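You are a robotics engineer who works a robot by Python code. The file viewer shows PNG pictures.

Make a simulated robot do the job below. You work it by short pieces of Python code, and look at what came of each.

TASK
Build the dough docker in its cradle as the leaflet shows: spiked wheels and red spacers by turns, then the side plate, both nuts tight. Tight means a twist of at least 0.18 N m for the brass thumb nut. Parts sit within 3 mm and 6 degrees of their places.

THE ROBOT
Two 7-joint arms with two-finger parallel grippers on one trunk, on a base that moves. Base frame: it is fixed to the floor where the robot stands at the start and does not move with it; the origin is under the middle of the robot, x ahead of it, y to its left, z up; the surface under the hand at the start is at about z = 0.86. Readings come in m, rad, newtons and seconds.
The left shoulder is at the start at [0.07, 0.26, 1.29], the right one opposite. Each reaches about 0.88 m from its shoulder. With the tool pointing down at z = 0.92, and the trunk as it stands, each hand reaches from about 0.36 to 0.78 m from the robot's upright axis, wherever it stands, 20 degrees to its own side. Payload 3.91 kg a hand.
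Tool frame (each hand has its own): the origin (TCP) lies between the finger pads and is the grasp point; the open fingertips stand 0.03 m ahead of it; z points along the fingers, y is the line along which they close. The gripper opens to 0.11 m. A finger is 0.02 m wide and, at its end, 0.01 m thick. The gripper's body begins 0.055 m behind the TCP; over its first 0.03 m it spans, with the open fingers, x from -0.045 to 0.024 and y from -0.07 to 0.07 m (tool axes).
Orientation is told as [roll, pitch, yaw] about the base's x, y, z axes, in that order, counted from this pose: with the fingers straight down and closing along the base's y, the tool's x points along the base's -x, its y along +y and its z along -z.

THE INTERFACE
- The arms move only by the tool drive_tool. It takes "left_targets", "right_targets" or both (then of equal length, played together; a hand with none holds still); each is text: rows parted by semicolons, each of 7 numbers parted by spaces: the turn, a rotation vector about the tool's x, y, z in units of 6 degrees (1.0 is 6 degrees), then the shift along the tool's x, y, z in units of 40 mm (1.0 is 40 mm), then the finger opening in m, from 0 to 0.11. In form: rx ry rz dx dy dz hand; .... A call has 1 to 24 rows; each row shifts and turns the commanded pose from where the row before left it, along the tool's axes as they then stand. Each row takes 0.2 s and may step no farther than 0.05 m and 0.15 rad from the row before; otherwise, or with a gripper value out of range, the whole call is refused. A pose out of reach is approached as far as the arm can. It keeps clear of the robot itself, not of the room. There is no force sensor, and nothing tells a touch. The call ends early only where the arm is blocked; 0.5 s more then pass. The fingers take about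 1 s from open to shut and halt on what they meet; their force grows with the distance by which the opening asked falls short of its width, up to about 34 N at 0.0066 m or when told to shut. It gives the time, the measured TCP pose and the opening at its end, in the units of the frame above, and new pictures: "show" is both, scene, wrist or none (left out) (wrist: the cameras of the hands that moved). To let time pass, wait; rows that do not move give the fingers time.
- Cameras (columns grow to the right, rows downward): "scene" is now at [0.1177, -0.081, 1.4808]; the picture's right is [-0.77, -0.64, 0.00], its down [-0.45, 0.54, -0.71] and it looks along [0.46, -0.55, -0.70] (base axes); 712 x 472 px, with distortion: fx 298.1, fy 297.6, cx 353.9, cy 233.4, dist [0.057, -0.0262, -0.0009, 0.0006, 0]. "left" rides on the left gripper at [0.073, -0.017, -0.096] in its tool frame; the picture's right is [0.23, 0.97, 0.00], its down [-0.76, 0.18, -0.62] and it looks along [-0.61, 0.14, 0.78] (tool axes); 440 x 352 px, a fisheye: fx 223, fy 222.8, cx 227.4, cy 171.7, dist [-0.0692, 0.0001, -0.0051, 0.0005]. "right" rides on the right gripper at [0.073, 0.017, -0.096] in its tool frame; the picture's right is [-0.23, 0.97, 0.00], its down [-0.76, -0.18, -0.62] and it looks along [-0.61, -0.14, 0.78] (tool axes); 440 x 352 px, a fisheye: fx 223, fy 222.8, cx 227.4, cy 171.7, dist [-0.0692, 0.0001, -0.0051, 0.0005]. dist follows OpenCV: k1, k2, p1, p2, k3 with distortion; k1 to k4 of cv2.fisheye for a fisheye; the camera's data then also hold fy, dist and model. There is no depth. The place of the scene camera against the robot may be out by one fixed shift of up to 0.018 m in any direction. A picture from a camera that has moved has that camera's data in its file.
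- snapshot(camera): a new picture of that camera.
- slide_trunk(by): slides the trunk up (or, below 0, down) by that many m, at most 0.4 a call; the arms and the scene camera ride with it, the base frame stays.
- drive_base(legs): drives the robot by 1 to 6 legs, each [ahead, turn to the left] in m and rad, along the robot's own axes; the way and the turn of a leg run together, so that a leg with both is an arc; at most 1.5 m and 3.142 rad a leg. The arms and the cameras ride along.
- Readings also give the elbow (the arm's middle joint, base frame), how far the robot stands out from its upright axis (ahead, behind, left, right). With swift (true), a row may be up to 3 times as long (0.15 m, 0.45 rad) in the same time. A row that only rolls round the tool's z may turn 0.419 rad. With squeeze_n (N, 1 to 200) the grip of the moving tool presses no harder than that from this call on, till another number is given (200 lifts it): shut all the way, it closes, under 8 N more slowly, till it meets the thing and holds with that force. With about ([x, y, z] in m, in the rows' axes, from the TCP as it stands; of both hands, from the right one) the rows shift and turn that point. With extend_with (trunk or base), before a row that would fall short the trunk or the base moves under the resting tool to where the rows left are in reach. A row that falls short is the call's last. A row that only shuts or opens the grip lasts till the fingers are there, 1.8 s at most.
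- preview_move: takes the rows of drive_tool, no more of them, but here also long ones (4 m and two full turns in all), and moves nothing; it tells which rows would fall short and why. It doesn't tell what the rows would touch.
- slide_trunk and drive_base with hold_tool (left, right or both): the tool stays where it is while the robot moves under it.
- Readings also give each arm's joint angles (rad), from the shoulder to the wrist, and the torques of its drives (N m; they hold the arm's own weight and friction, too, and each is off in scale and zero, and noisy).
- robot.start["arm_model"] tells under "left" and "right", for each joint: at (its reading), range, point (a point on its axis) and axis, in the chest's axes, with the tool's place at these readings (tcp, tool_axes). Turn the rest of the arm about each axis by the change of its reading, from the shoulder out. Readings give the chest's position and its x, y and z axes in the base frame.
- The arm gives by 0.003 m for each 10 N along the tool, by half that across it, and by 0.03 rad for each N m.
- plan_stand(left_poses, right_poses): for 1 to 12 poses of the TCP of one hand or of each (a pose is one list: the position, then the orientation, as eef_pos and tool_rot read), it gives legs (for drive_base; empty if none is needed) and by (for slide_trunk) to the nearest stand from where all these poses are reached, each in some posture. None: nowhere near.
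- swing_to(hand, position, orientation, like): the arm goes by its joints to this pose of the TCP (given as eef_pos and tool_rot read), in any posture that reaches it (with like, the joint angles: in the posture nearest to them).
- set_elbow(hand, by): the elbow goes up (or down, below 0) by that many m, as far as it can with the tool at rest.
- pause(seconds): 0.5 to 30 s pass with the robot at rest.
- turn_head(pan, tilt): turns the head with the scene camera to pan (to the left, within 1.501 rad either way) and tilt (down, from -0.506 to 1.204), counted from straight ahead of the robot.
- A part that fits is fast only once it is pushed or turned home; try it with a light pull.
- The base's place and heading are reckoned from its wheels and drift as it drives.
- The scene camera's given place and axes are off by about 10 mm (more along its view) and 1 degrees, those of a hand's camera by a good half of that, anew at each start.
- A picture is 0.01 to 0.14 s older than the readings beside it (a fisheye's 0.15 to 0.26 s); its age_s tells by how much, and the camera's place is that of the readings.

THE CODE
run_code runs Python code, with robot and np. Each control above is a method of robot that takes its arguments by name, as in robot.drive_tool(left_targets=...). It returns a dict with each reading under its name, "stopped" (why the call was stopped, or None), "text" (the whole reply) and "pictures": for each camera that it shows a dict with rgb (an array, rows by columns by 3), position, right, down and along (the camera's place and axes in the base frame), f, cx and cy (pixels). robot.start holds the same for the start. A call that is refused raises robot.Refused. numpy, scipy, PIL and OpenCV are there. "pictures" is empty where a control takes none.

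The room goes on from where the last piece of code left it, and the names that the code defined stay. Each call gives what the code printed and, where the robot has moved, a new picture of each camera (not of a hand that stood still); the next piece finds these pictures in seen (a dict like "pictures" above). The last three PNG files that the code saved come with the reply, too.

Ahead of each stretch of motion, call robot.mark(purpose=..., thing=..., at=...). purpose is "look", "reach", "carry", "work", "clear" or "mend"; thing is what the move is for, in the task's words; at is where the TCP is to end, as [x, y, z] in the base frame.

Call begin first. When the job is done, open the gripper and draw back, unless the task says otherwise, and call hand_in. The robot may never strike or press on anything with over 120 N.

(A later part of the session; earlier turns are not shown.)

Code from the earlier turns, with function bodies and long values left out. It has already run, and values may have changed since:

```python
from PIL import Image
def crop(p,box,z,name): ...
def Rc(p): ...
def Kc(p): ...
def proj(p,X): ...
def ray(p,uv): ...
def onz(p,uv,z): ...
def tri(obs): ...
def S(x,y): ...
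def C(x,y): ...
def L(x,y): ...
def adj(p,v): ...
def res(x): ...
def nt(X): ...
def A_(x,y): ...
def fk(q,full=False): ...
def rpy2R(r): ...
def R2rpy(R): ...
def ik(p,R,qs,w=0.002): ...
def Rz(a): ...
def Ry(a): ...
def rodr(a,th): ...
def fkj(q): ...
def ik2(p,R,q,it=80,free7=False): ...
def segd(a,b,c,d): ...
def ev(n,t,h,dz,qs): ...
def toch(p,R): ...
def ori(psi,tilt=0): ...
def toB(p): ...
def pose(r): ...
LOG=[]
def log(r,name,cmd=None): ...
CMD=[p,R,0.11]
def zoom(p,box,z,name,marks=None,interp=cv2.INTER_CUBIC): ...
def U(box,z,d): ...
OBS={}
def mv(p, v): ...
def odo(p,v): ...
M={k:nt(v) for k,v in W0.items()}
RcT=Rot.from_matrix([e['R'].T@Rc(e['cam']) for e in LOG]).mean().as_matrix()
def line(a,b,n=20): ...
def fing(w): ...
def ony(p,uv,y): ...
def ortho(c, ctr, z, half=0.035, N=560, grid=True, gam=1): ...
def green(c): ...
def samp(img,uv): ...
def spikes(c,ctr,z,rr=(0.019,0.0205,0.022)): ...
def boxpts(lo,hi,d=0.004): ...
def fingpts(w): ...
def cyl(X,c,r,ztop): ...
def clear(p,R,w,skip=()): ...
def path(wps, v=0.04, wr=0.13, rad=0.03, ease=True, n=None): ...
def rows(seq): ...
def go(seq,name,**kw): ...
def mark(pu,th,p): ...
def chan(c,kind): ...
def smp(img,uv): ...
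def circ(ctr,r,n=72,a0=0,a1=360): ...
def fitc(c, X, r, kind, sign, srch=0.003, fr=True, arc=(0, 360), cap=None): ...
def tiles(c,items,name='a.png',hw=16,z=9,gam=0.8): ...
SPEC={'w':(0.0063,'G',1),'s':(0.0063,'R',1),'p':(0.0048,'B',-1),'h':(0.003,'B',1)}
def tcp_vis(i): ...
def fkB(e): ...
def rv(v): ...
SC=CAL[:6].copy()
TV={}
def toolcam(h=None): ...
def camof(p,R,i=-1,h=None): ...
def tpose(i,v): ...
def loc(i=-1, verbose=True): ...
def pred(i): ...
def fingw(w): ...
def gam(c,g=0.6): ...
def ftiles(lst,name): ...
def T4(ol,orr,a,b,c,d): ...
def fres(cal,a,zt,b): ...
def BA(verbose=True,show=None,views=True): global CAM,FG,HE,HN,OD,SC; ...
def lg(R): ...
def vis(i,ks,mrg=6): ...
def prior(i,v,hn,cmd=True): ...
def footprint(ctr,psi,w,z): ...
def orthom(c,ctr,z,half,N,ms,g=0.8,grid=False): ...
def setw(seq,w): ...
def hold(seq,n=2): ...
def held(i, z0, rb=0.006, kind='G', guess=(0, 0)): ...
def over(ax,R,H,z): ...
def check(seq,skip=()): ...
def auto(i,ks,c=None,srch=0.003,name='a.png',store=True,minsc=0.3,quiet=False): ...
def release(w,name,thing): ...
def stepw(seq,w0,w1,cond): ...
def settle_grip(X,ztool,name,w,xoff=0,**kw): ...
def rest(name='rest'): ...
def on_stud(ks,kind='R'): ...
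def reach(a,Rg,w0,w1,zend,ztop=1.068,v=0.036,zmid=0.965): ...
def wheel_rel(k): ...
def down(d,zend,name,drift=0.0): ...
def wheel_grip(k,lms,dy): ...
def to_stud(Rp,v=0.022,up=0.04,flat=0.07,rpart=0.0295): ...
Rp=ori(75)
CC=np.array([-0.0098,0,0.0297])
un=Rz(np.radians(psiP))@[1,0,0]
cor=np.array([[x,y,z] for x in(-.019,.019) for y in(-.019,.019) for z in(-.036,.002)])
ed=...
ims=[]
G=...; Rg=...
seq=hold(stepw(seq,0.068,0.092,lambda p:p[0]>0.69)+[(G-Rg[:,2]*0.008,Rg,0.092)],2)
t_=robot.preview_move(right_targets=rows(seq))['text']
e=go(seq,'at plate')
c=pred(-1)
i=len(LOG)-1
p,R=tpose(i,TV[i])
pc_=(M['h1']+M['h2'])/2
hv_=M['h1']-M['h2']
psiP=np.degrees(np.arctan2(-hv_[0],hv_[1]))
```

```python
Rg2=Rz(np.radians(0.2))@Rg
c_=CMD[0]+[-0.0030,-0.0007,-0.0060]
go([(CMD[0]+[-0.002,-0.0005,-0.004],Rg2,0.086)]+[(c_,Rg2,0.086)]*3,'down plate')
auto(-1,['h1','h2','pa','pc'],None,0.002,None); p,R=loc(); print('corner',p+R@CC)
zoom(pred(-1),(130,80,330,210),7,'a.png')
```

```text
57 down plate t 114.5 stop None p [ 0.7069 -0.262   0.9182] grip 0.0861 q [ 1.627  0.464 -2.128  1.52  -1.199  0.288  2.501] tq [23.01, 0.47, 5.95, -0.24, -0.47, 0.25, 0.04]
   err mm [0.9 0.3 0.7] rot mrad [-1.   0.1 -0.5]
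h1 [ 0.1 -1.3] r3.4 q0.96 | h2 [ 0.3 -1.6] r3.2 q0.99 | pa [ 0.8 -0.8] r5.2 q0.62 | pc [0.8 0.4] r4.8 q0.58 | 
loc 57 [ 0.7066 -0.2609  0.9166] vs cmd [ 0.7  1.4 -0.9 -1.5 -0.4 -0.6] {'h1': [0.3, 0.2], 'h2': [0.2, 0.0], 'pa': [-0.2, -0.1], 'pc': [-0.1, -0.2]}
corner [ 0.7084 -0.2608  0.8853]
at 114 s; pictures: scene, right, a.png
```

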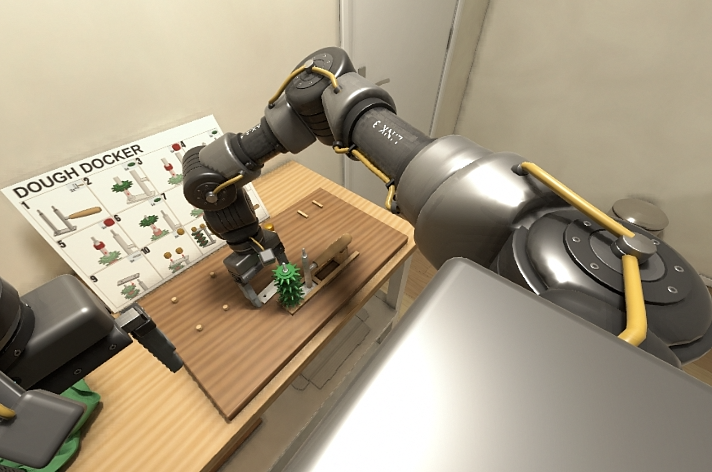

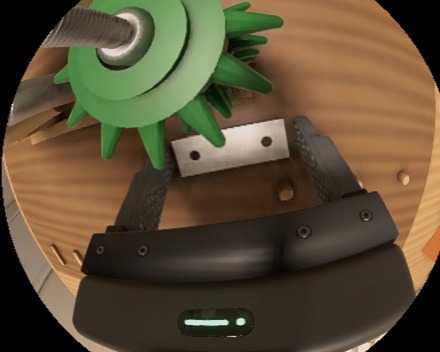

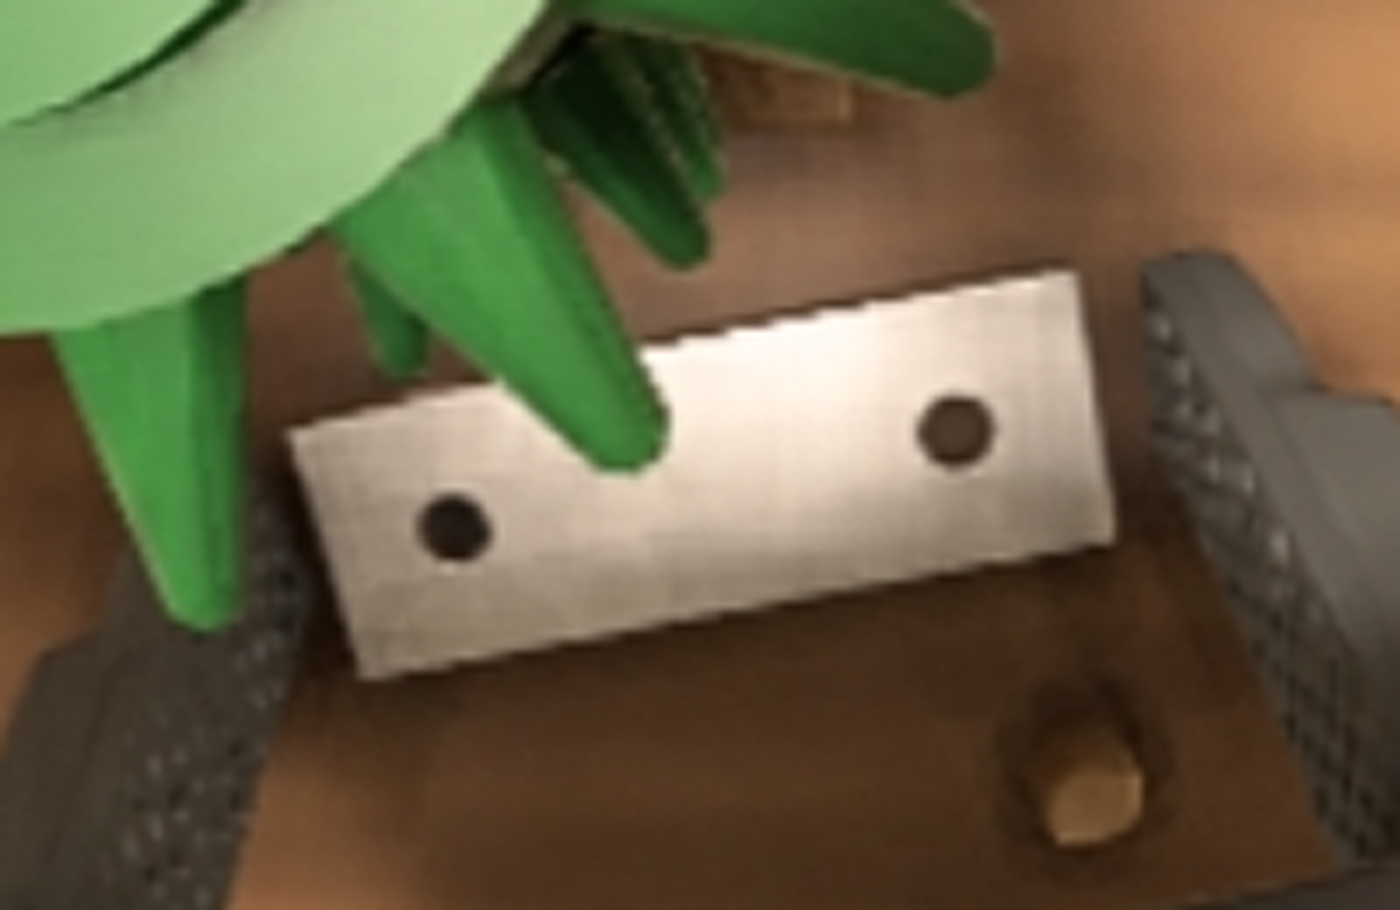

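```python
c_=CMD[0]+[0,-0.0005,-0.0006]
e=go([(c_,Rg2,0.086),(c_,Rg2,0.0),(c_,Rg2,0.0)],'grip plate',squeeze_n=15)
i=len(LOG)-1; auto(-1,['pa','pc'],None,0.002,None); p,R=loc(); print('corner',p+R@CC)
HP={}
for k in('h1','h2'):
    ct,rr,_=fitc(CAM[i],M[k],0.0033,'B',1,0.003); HP[k]=R.T@(ct-p); print(k,ct,rr,HP[k]*1e3,proj(CAM[i],ct))
RP_=R.copy()
zoom(CAM[i],(130,80,330,210),7,'a.png')
```

```text
58 grip plate t 115.6 stop None p [ 0.7069 -0.2628  0.9164] grip 0.0772 q [ 1.625  0.468 -2.129  1.517 -1.197  0.288  2.498] tq [22.59, -0.45, 5.47, -0.77, -0.5, 0.22, 0.04]
   err mm [ 1.   0.1 -0.5] rot mrad [-1.   0.1 -2.5]
pa [-0.3  0.4] r5.2 q0.60 | pc [-0.1  0.6] r4.7 q0.57 | 
loc 58 [ 0.7066 -0.2627  0.9165] vs cmd [ 0.6  0.1 -0.4 -0.7 -0.2 -1.9] {'pa': [-0.0, 0.1], 'pc': [-0.1, -0.1]}
corner [ 0.7084 -0.2626  0.8852]
h1 [ 0.7008 -0.2385  0.8891] 0.003393650900176252 [-4.1509 24.7965 27.1495] [[267.48   141.1831]]
h2 [ 0.7065 -0.288   0.8891] 0.0031608087010306465 [ -4.2666 -25.1108  27.1817] [[195.4556 155.3493]]
at 116 s; pictures: scene, right, a.png
```

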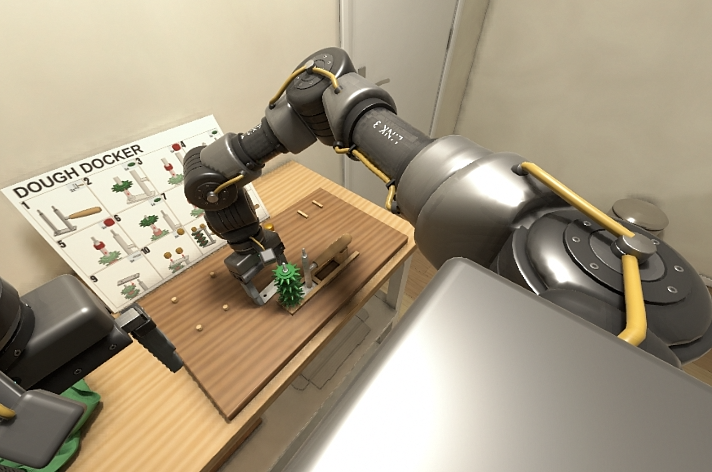

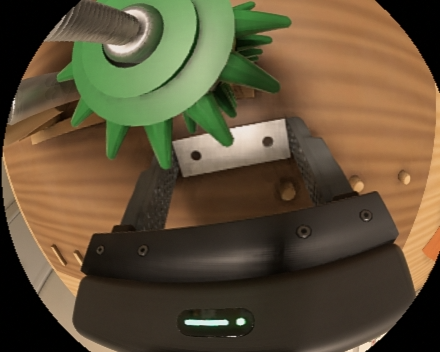

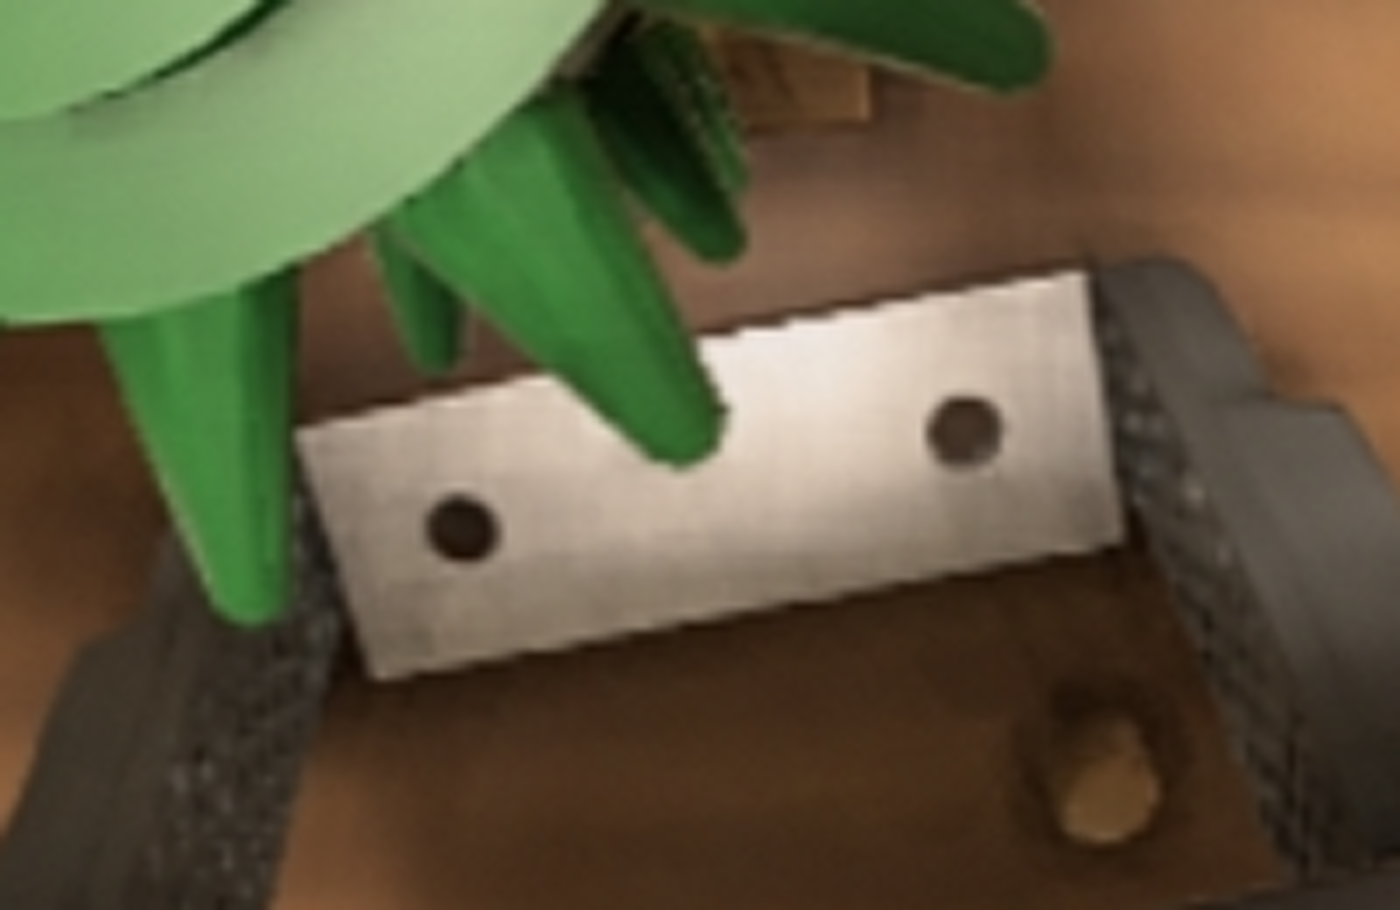

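```python
mark("carry","side plate",(0.647,-0.2955,1.03))
up_=np.array([0.2,0.02,1.0])
e=go([(CMD[0]+up_*0.004,Rg2,0.0)]+[(CMD[0]+up_*0.012,Rg2,0.0)]*3,'lift plate')
def holes(i):
    c=camof(np.zeros(3),RP_,i); out={}
    for k in HP:
        ct,rr,_=fitc(c,RP_@HP[k],0.0033,'B',1,0.002); out[k]=RP_.T@ct; print(k,out[k]*1e3,round(rr*1e3,2))
    return out
holes(-1)
Image.fromarray(np.vstack([zoom(LOG[j]['cam'],(150,100,320,195),6,None) for j in(-2,-1)])).save('a.png')
```

```text
59 lift plate t 116.5 stop None p [ 0.709  -0.2613  0.9284] grip 0.0772 q [ 1.646  0.469 -2.119  1.524 -1.216  0.302  2.499] tq [23.04, -0.13, 5.9, -0.85, -0.48, 0.33, 0.02]
   err mm [ 0.7  1.3 -0.5] rot mrad [-0.   0.2 -2.7]
h1 [-4.0715 24.8522 27.1707] 3.2
h2 [ -4.2535 -25.266   27.1853] 3.16
at 117 s; pictures: scene, right, a.png
```

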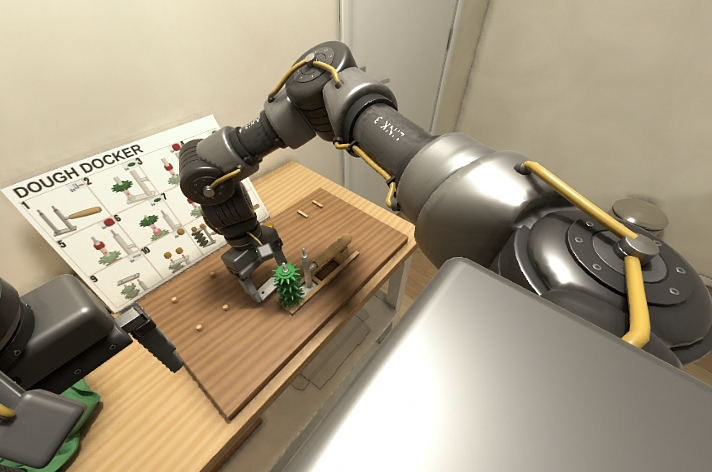

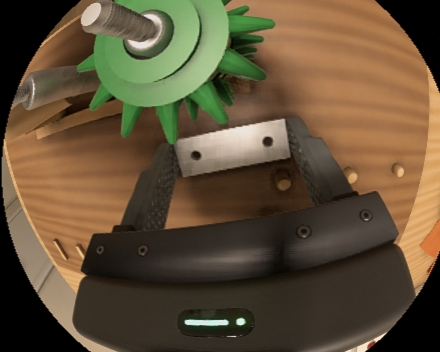

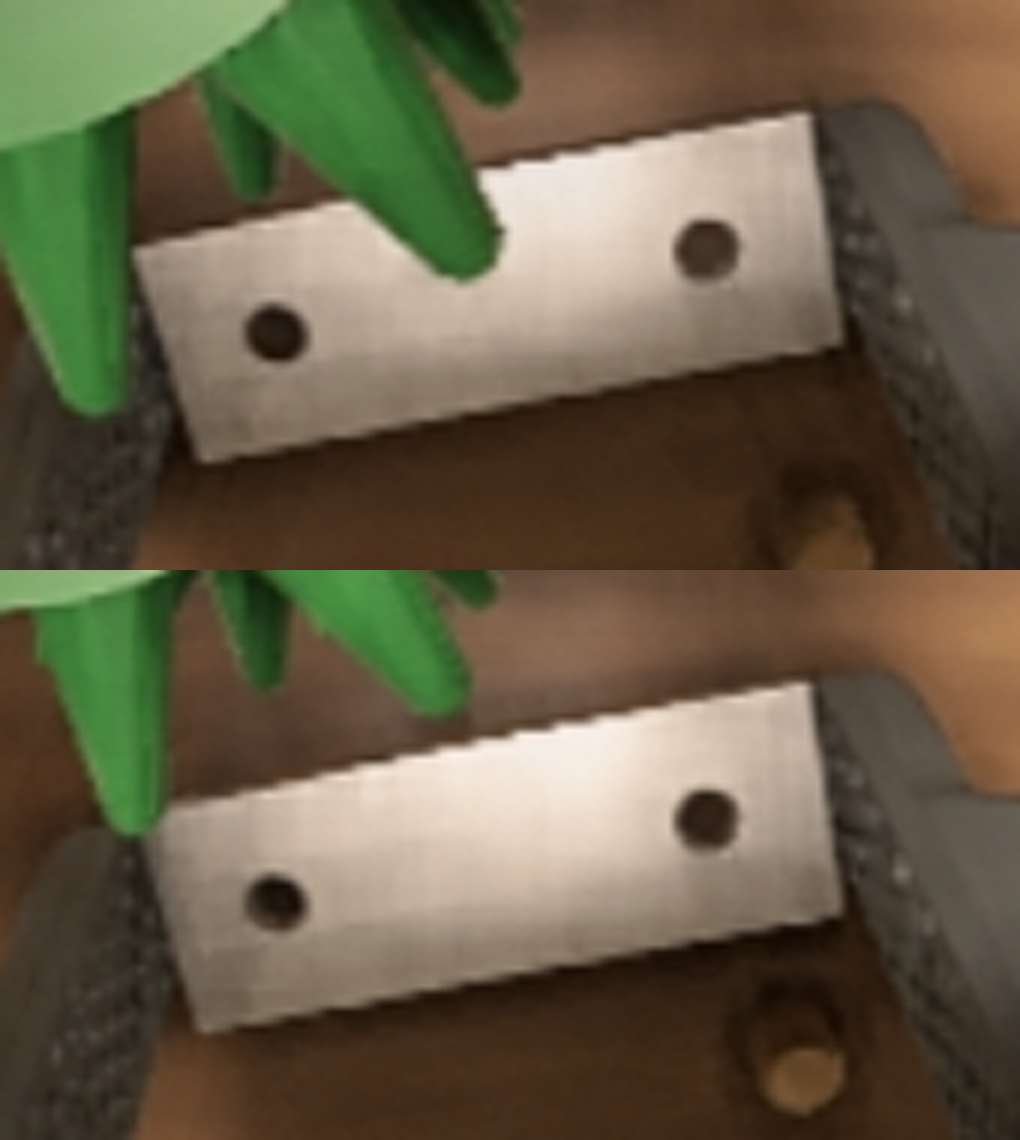

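```python
def yawof(v): return np.arctan2(-v[0],v[1])
sv=M['axtop']-M['posttop']; sm=(M['axtop']+M['posttop'])/2; hm=(HP['h1']+HP['h2'])/2
dyaw=yawof(sv)-yawof(RP_@(HP['h1']-HP['h2'])); Rp=Rz(dyaw)@RP_; print(np.degrees(dyaw))
T=np.r_[sm[:2],sm[2]+0.0078]-Rp@hm; print(T)
seq=path([(CMD[0]+[0.005,0,0.05],Rg2,0),(np.r_[0.711,-0.275,T[2]+0.010],Rz(dyaw*0.7)@RP_,0),(T+[0,0,0.010],Rp,0),(T+[0,0,0.002],Rp,0)],v=0.022,rad=0.018)
seq=hold(seq+[(T,Rp,0)],2); check(seq)
print(np.array([a+b@hm for a,b,_ in seq]).round(4)); t_=robot.preview_move(right_targets=rows(seq))['text']; print(t_); assert t_.startswith('every')
e=go(seq,'plate hover')
holes(-1); c=pred(-1)
zoom(c,(40,0,420,250),4,'b.png',[proj(c,list(M.values()))])
zoom(c,(170,115,295,185),12,'c.png',[proj(c,circ(M[k],0.002,16)) for k in('axtop','posttop')])
```

```text
-6.775646278452274
[ 0.6475 -0.2953  1.0523]
14 rows; nearest mm: [('fing-post', 12), ('fing-axle', 12), ('cam-axle', 24), ('body-stack', 27)]
[[ 0.7066 -0.2631  0.9133]
 [ 0.7087 -0.2631  0.9348]
 [ 0.71   -0.2641  0.9562]
 [ 0.7097 -0.2669  0.9776]
 [ 0.7091 -0.27    0.9989]
 [ 0.7083 -0.2731  1.0201]
 [ 0.7    -0.2776  1.0332]
 [ 0.6811 -0.2838  1.0349]
 [ 0.6599 -0.2906  1.0349]
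 [ 0.645  -0.2953  1.0321]
 [ 0.6445 -0.2955  1.0269]
 [ 0.6445 -0.2955  1.0249]
 [ 0.6445 -0.2955  1.0249]
 [ 0.6445 -0.2955  1.0249]]
every row is in reach
60 plate hover t 119.4 stop None p [ 0.6463 -0.2944  1.0515] grip 0.0772 q [ 1.972  0.667 -2.15   1.941 -1.262  0.426  2.772] tq [19.92, -2.87, 6.38, -1.05, -0.24, 0.25, 0.02]
   err mm [-1.2  0.9 -0.8] rot mrad [-3.1  2.3  4.5]
h1 [-3.5696 24.3126 27.3055] 3.18
h2 [ -4.0314 -24.7804  27.2444] 3.64
at 119 s; pictures: scene, right, b.png, c.png
```

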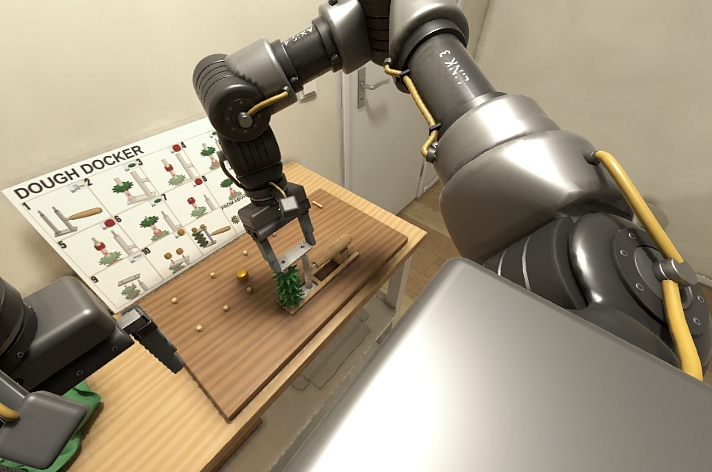

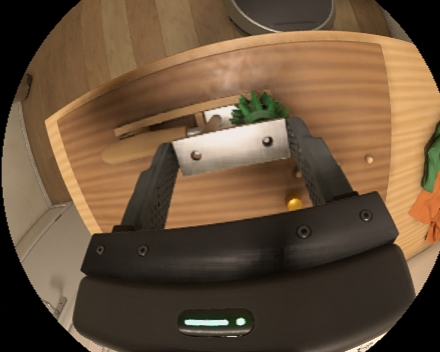

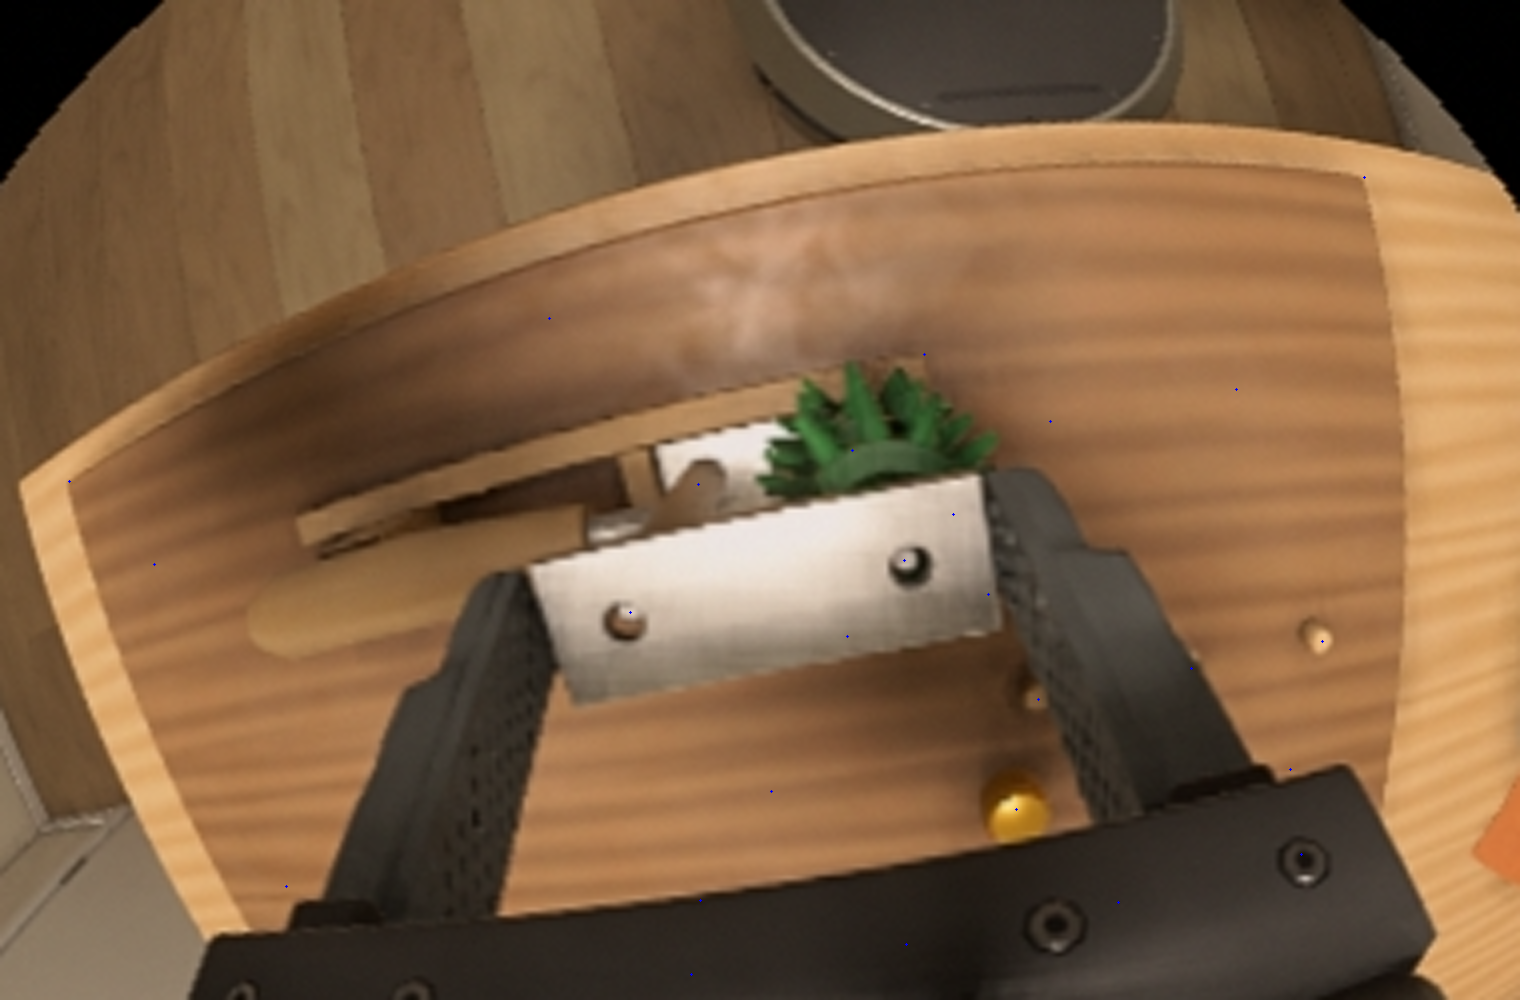

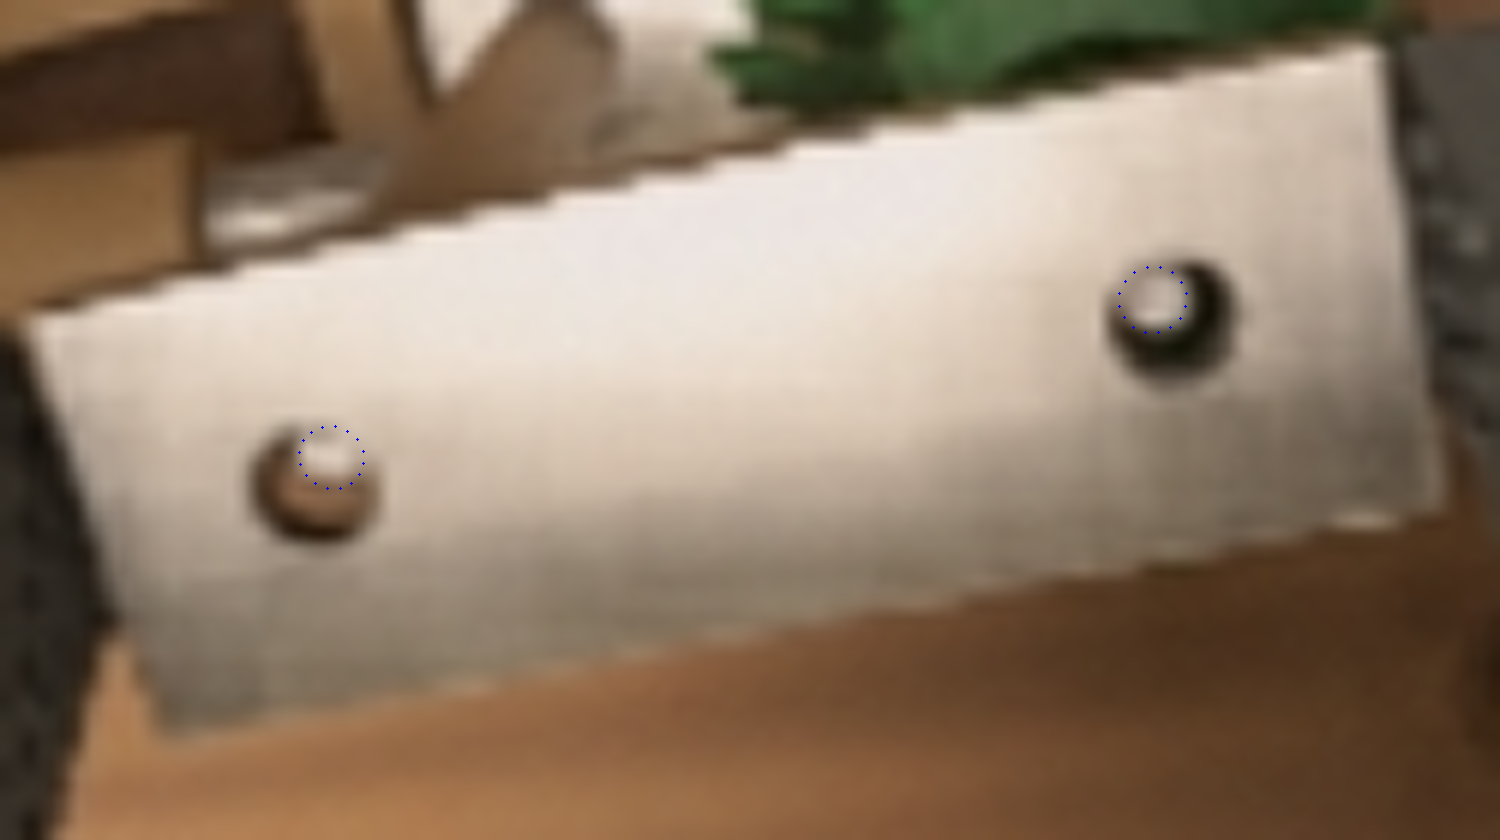

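```python
i=len(LOG)-1
OBS[i]=U((170,115),12,dict(axtop=(1155,297),posttop=(333,453))); auto(i,['pc'],None,0.002,None); p,R=loc()
def plate_off(p,R):
    ds=[(M[a_]-(p+R@HP[b_])) for a_,b_ in(('axtop','h1'),('posttop','h2'))]; print(np.array(ds)*1e3); return ds
ds=plate_off(p,R)
```

```text
pc [ 0.  -0.2] r4.8 q0.61 | 
loc 60 [ 0.6468 -0.2948  1.0525] vs cmd [-0.7  0.6  0.2 -3.4  2.7  4.9] {'axtop': [-0.1, -0.0], 'posttop': [0.0, 0.1], 'pc': [0.1, -0.0]}
[[ 0.849  -0.5153 -7.9587]
 [ 0.6055 -0.3969 -8.0968]]
at 119 s; pictures: none, as the robot has not moved
```

```python
c_=CMD[0]+[0.0007,-0.0005,-0.0025]
e=go([(c_,Rp,0.0)]*3,'plate near')
i=len(LOG)-1; auto(i,['pc'],None,0.002,None); c=pred(-1)
zoom(c,(170,115,295,185),12,'c.png',[proj(c,circ(M[k],0.002,16)) for k in('axtop','posttop')])
```

```text
61 plate near t 120.1 stop None p [ 0.6478 -0.2955  1.0498] grip 0.0772 q [ 1.967  0.667 -2.152  1.934 -1.26   0.422  2.766] tq [19.69, -2.65, 6.41, -0.91, -0.25, 0.26, 0.08]
   err mm [-0.4  0.4  0. ] rot mrad [-3.1  2.3  4.5]
pc [ 0.3 -0.5] r4.9 q0.59 |
at 120 s; pictures: scene, c.png
```

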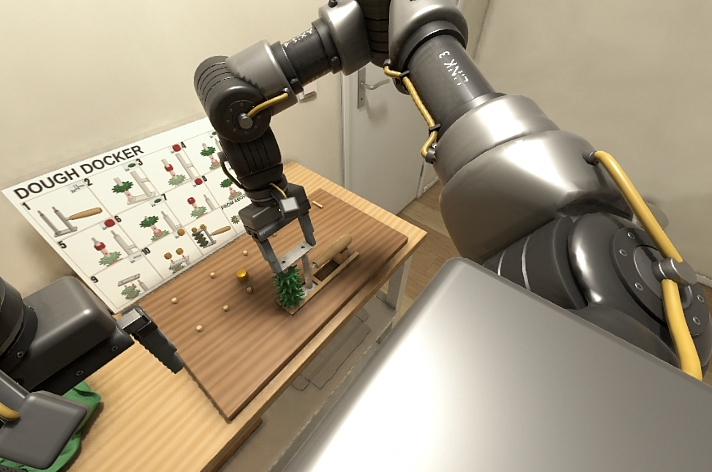

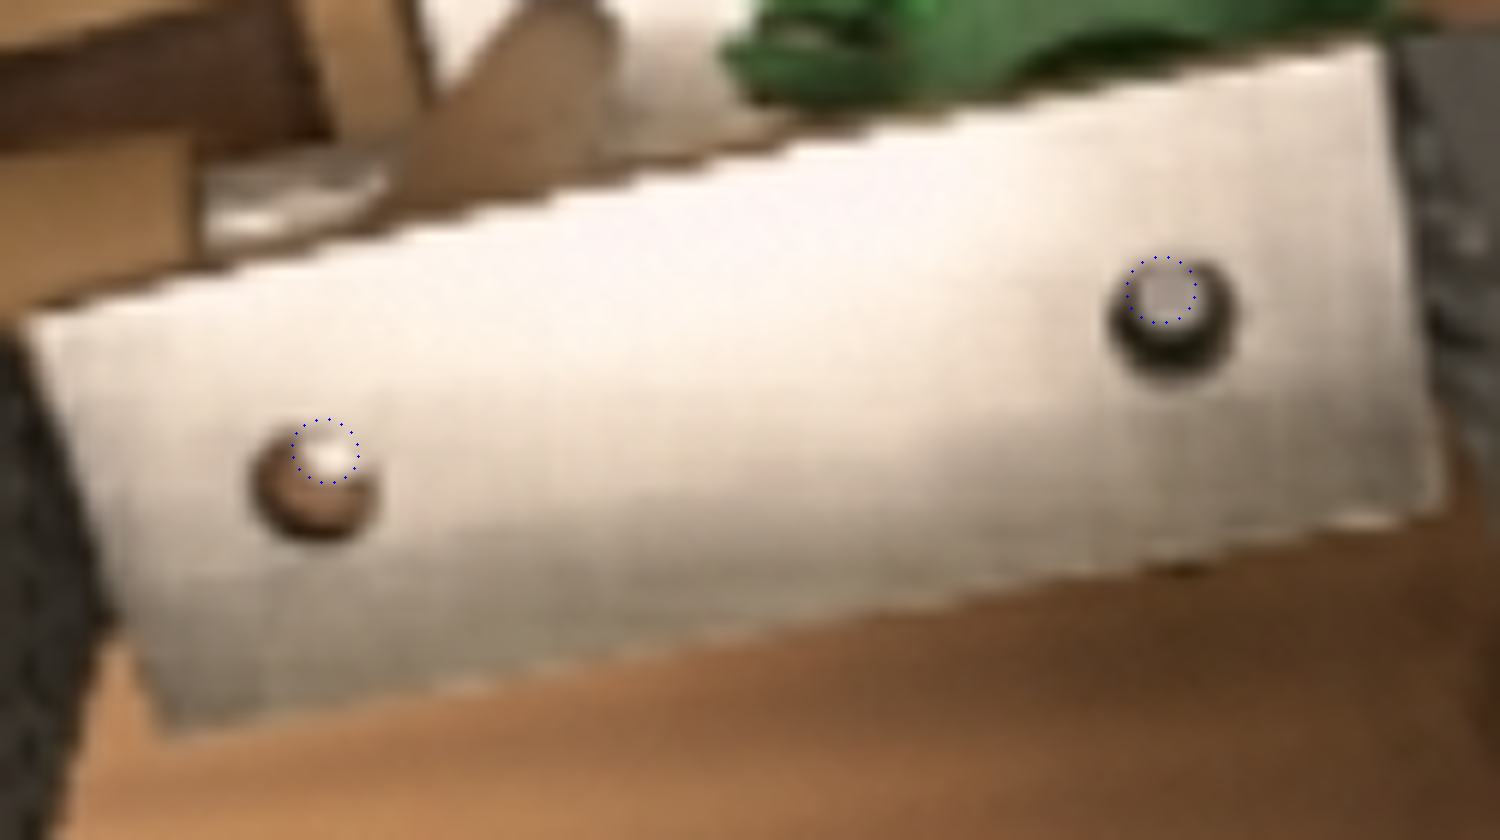

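```python
OBS[i].update(U((170,115),12,dict(axtop=(1166,297),posttop=(329,454)))); p,R=loc(); ds=plate_off(p,R)
assert np.abs(np.array(ds)[:,:2]).max()<0.0007
d=np.mean(ds,0)*[0.7,0.7,0]; c0=CMD[0]+d
e=go([(c0-[0,0,dz],Rp,0.0) for dz in (0.0015,0.003,0.005,0.0075,0.0075,0.0075)],'plate in')
i=len(LOG)-1; auto(i,['pc'],None,0.002,None); c=pred(-1)
zoom(c,(170,115,295,185),12,'c.png',[proj(c,circ(M[k],0.002,16)) for k in('axtop','posttop')])
```

```text
loc 61 [ 0.6477 -0.2952  1.0498] vs cmd [-0.6  0.6  0.1 -3.6  2.2  4.4] {'pc': [0.2, 0.1], 'axtop': [-0.1, -0.2], 'posttop': [0.0, 0.1]}
[[ 0.025  -0.0298 -5.2943]
 [-0.1951  0.0886 -5.4406]]
62 plate in t 121.4 stop None p [ 0.6481 -0.2947  1.0422] grip 0.0772 q [ 1.948  0.665 -2.154  1.929 -1.251  0.405  2.766] tq [19.35, -2.64, 6.5, -0.96, -0.21, 0.17, 0.01]
   err mm [-0.1  1.1 -0.1] rot mrad [-3.1  2.3  4.5]
pc [0.1 0.6] r4.7 q0.63 |
at 121 s; pictures: scene, right, c.png
```

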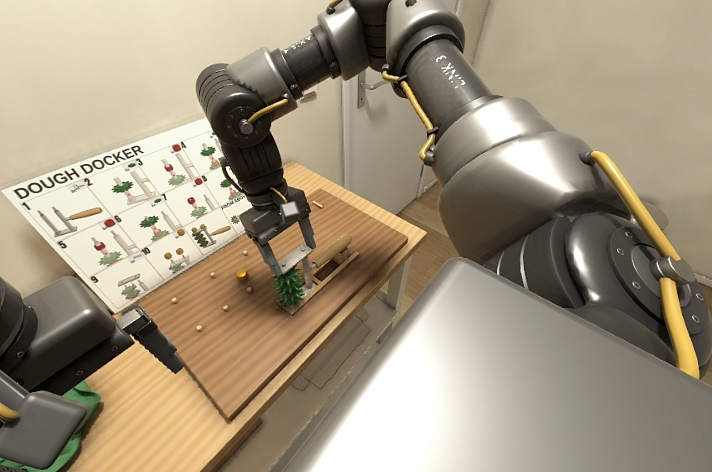

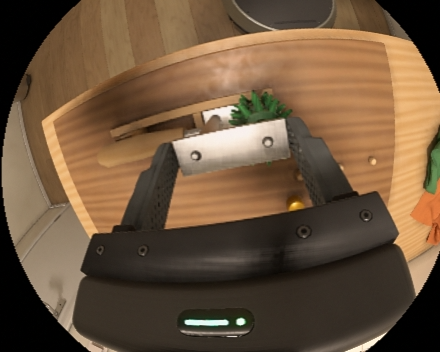

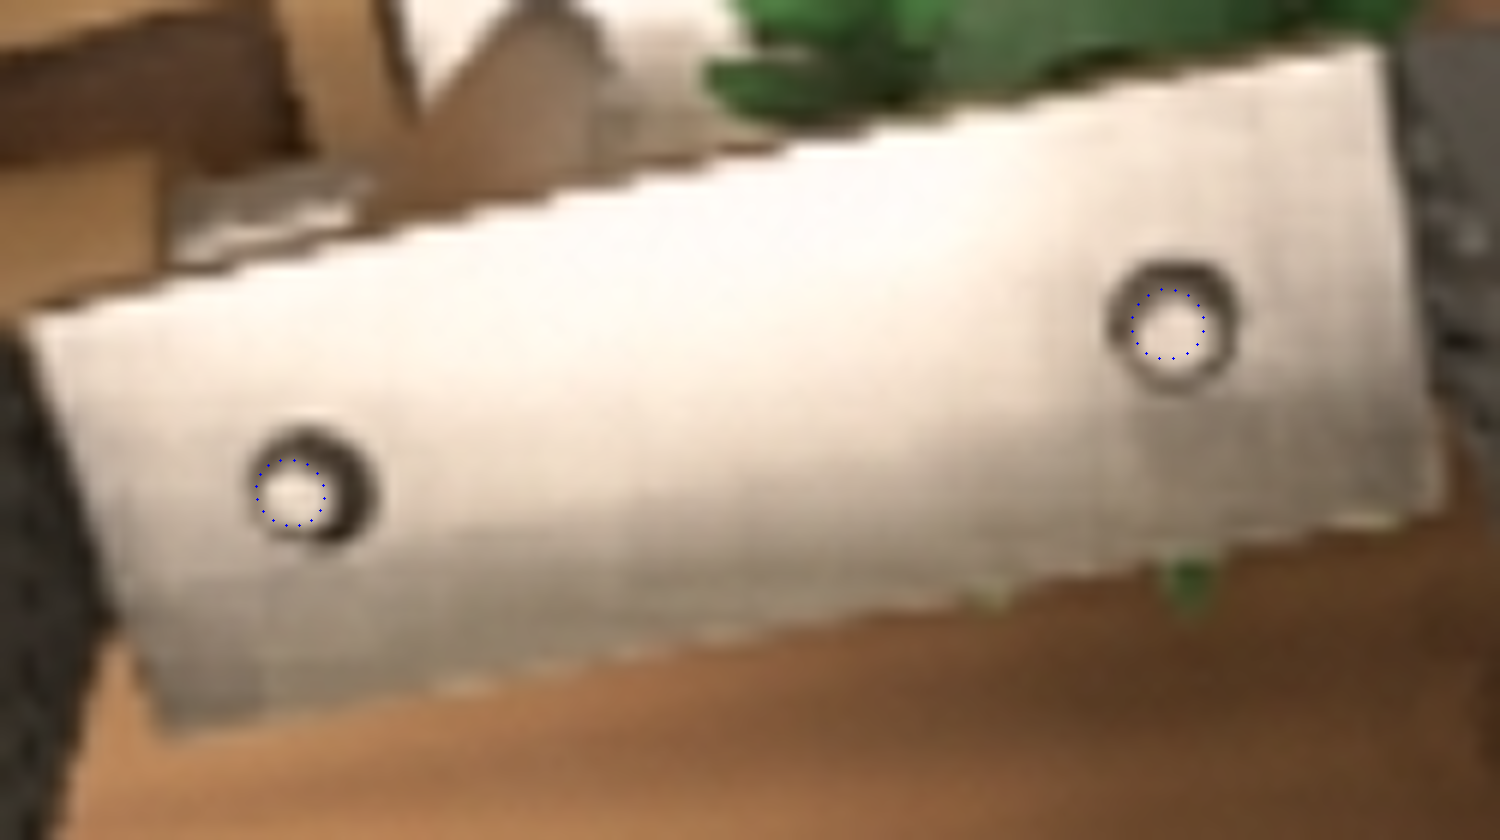

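```python
c0=CMD[0].copy()
e=go([(c0-[0,0,dz],Rp,0.0) for dz in (0.003,0.007,0.010,0.012,0.012,0.012)],'plate down')
i=len(LOG)-1; auto(i,['pc'],None,0.002,None); c=pred(-1)
zoom(c,(170,105,295,185),10,'c.png',[proj(c,circ(M[k],0.002,16)) for k in('axtop','posttop')])
ims=[]
for v,k in ((22,'n1'),(28,'n2'),(16,'n2'),(7,'n1'),(31,'n1'),(42,'n1')):
    c=CAM.get(v) or pred(v); u,v_=np.round(proj(c,M[k])[0]).astype(int); ims.append(zoom(gam(c,0.8),(u-28,v_-28,u+28,v_+28),9,None)); print(v,u-28,v_-28)
Image.fromarray(np.vstack([np.hstack(ims[:3]),np.hstack(ims[3:])])).save('a.png')
```

```text
63 plate down t 122.7 stop None p [ 0.649  -0.2952  1.0306] grip 0.0772 q [ 1.92   0.663 -2.155  1.92  -1.237  0.382  2.763] tq [19.01, -1.6, 6.0, -0.82, -0.31, -0.02, 0.04]
   err mm [0.9 0.6 0.3] rot mrad [-1.2  2.3  5. ]
pc [0.6 0.1] r4.8 q0.63 | 
22 56 27
28 112 90
16 48 101
7 91 175
31 94 150
42 141 162
at 123 s; pictures: scene, right, c.png, a.png
```

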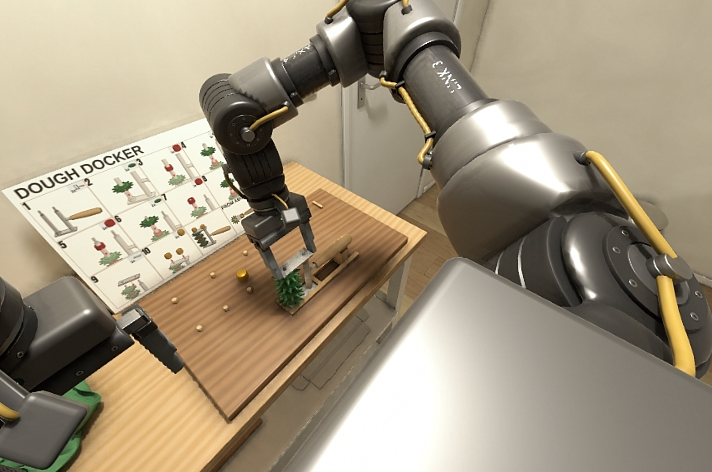

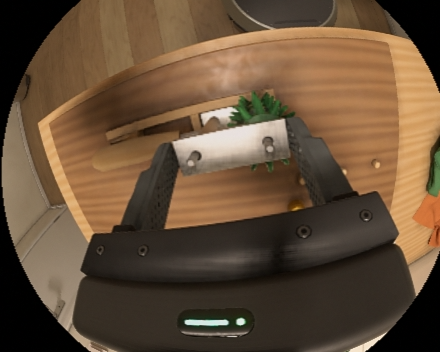

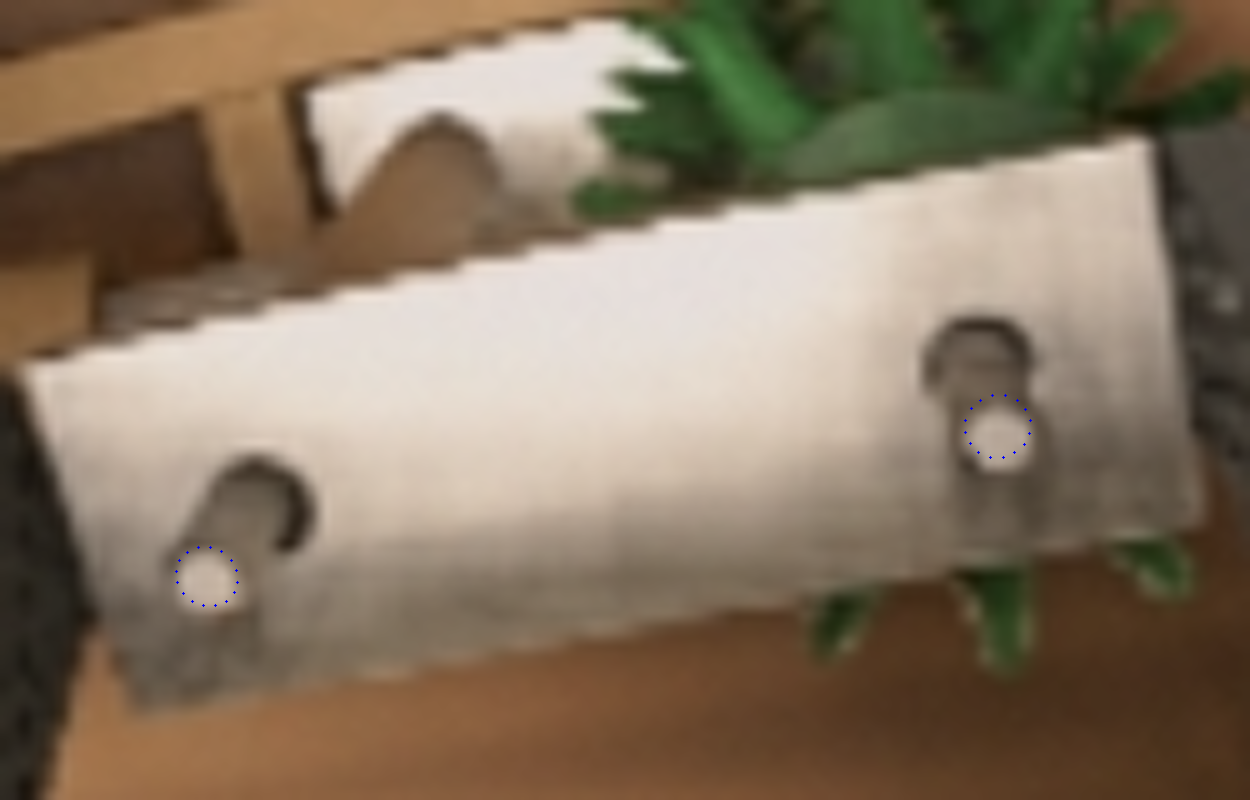

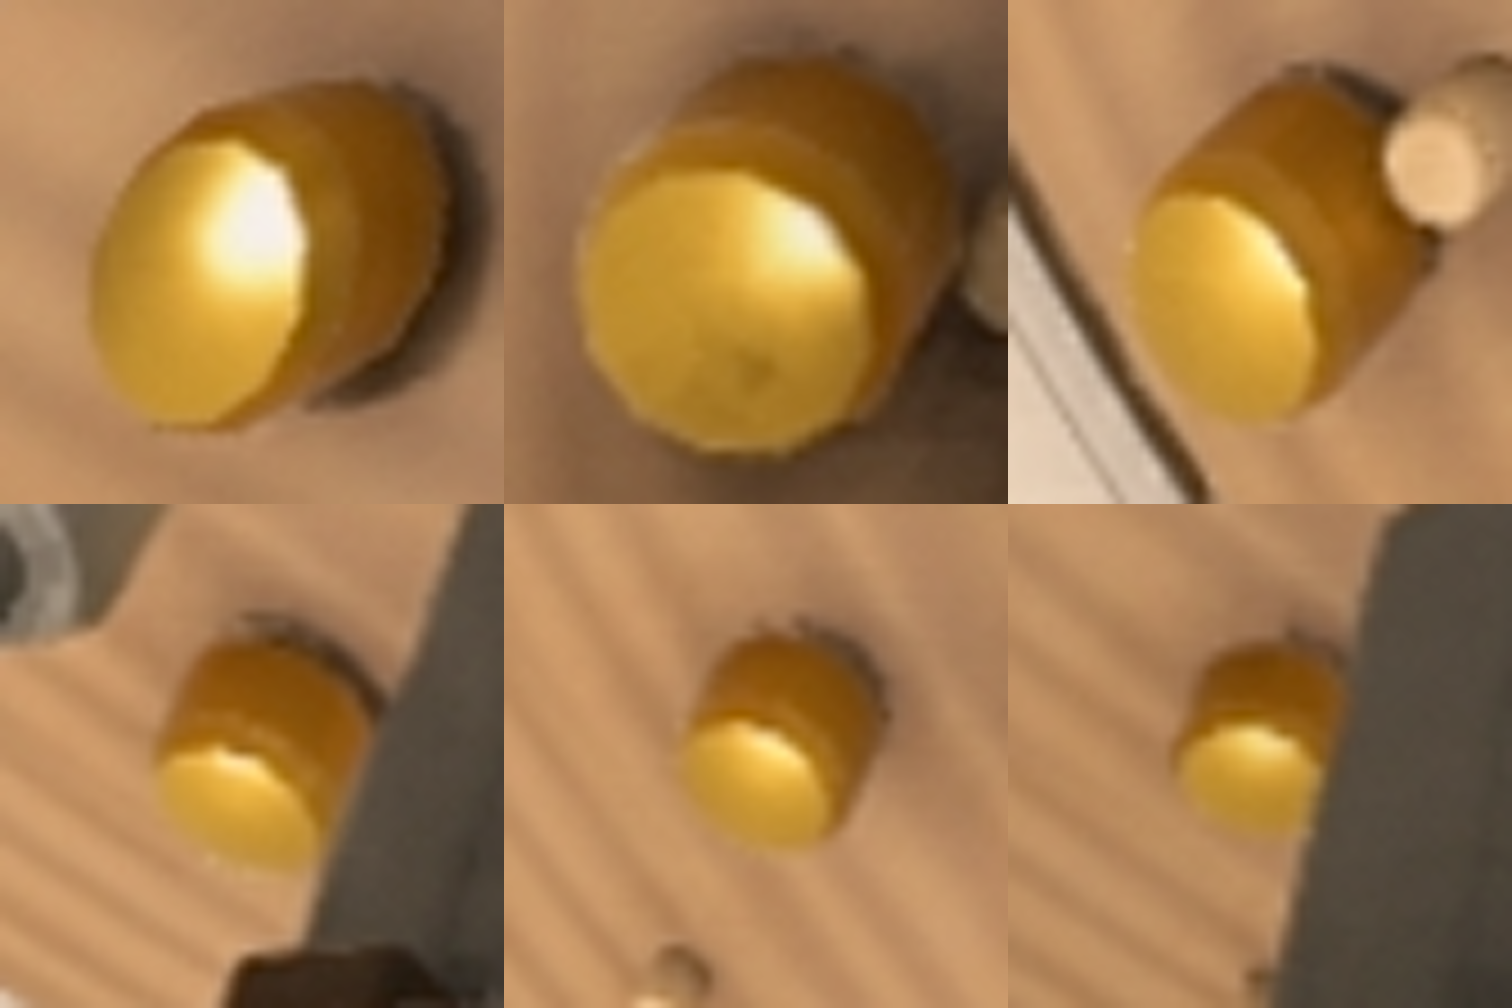

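```python
for v,ks in ((31,['h2','pf','pa','pe','pg']),(42,['h2','pf','pb','pg'])): auto(v,ks,None,0.002,None); loc(v)
def uvz(o,xy): return np.array(o)+np.array(xy)/9-0.5
N1,r_=tri([(CAM[22],uvz((56,27),(198,284))),(CAM[7],uvz((91,175),(240,307))),(CAM[31],uvz((94,150),(254,283)))]); print(N1,r_)
N2,r_=tri([(CAM[28],uvz((112,90),(224,311))),(CAM[16],uvz((48,101),(215,306)))]); print(N2,r_)
PROF=[(0,0.0105),(0.004,0.0118),(0.018,0.0118)]
def nutpic(lst,name='a.png',prof=None):
    ims=[]
    for c,N in lst:
        u,v_=np.round(proj(c,N-[0,0,0.008])[0]).astype(int); ims.append(zoom(gam(c,0.8),(u-30,v_-30,u+30,v_+30),12,None,[proj(c,circ(N-[0,0,dz],rr,40)) for dz,rr in (prof or PROF)]))
    Image.fromarray(np.vstack([np.hstack(ims[i:i+2]) for i in range(0,len(ims),2)])).save(name)
nutpic([(CAM[22],N1),(CAM[28],N2),(CAM[16],N2),(CAM[7],N1)])
```

```text
h2 [-1.9 -0.9] r3.0 q0.96 | pf [-3.9 -0.4] r4.5 q0.58 | pa [-2.4 -1.9] r4.5 q0.54 | pe [-3.9 -2.4] r4.7 q0.53 | pg [-4.4  0.7] r5.3 q0.94 | 
loc 31 [ 0.6435 -0.2704  0.9764] vs cmd [ 0.7  0.6  2.4  1.3 -1.4 -2.5] {'h2': [-0.0, 0.1], 'pf': [-0.2, -0.2], 'pa': [0.0, 0.1], 'pe': [0.1, 0.1], 'pg': [-0.3, 0.1]}
h2 [-1.2 -1. ] r2.8 q0.98 | pf [-2.6 -0.7] r4.5 q0.54 | pb [-1.9 -2.6] r4.8 q0.55 | pg [-2.4  0.1] r5.3 q0.94 | 
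loc 42 [ 0.6456 -0.27    1.0021] vs cmd [ 0.9  0.4  0.6  3.3 -2.7 -2.5] {'h2': [0.1, 0.1], 'pf': [-0.1, 0.0], 'pb': [0.2, 0.4], 'pg': [-0.1, -0.1]}
[ 0.7814 -0.2371  0.9041] [array([ 0.3, -0.2]), array([-0. , -0.1]), array([-0.2,  0.1])]
[ 0.8584 -0.3765  0.9039] [array([ 0.1, -0.2]), array([-0. ,  0.2])]
at 123 s; pictures: a.png
```

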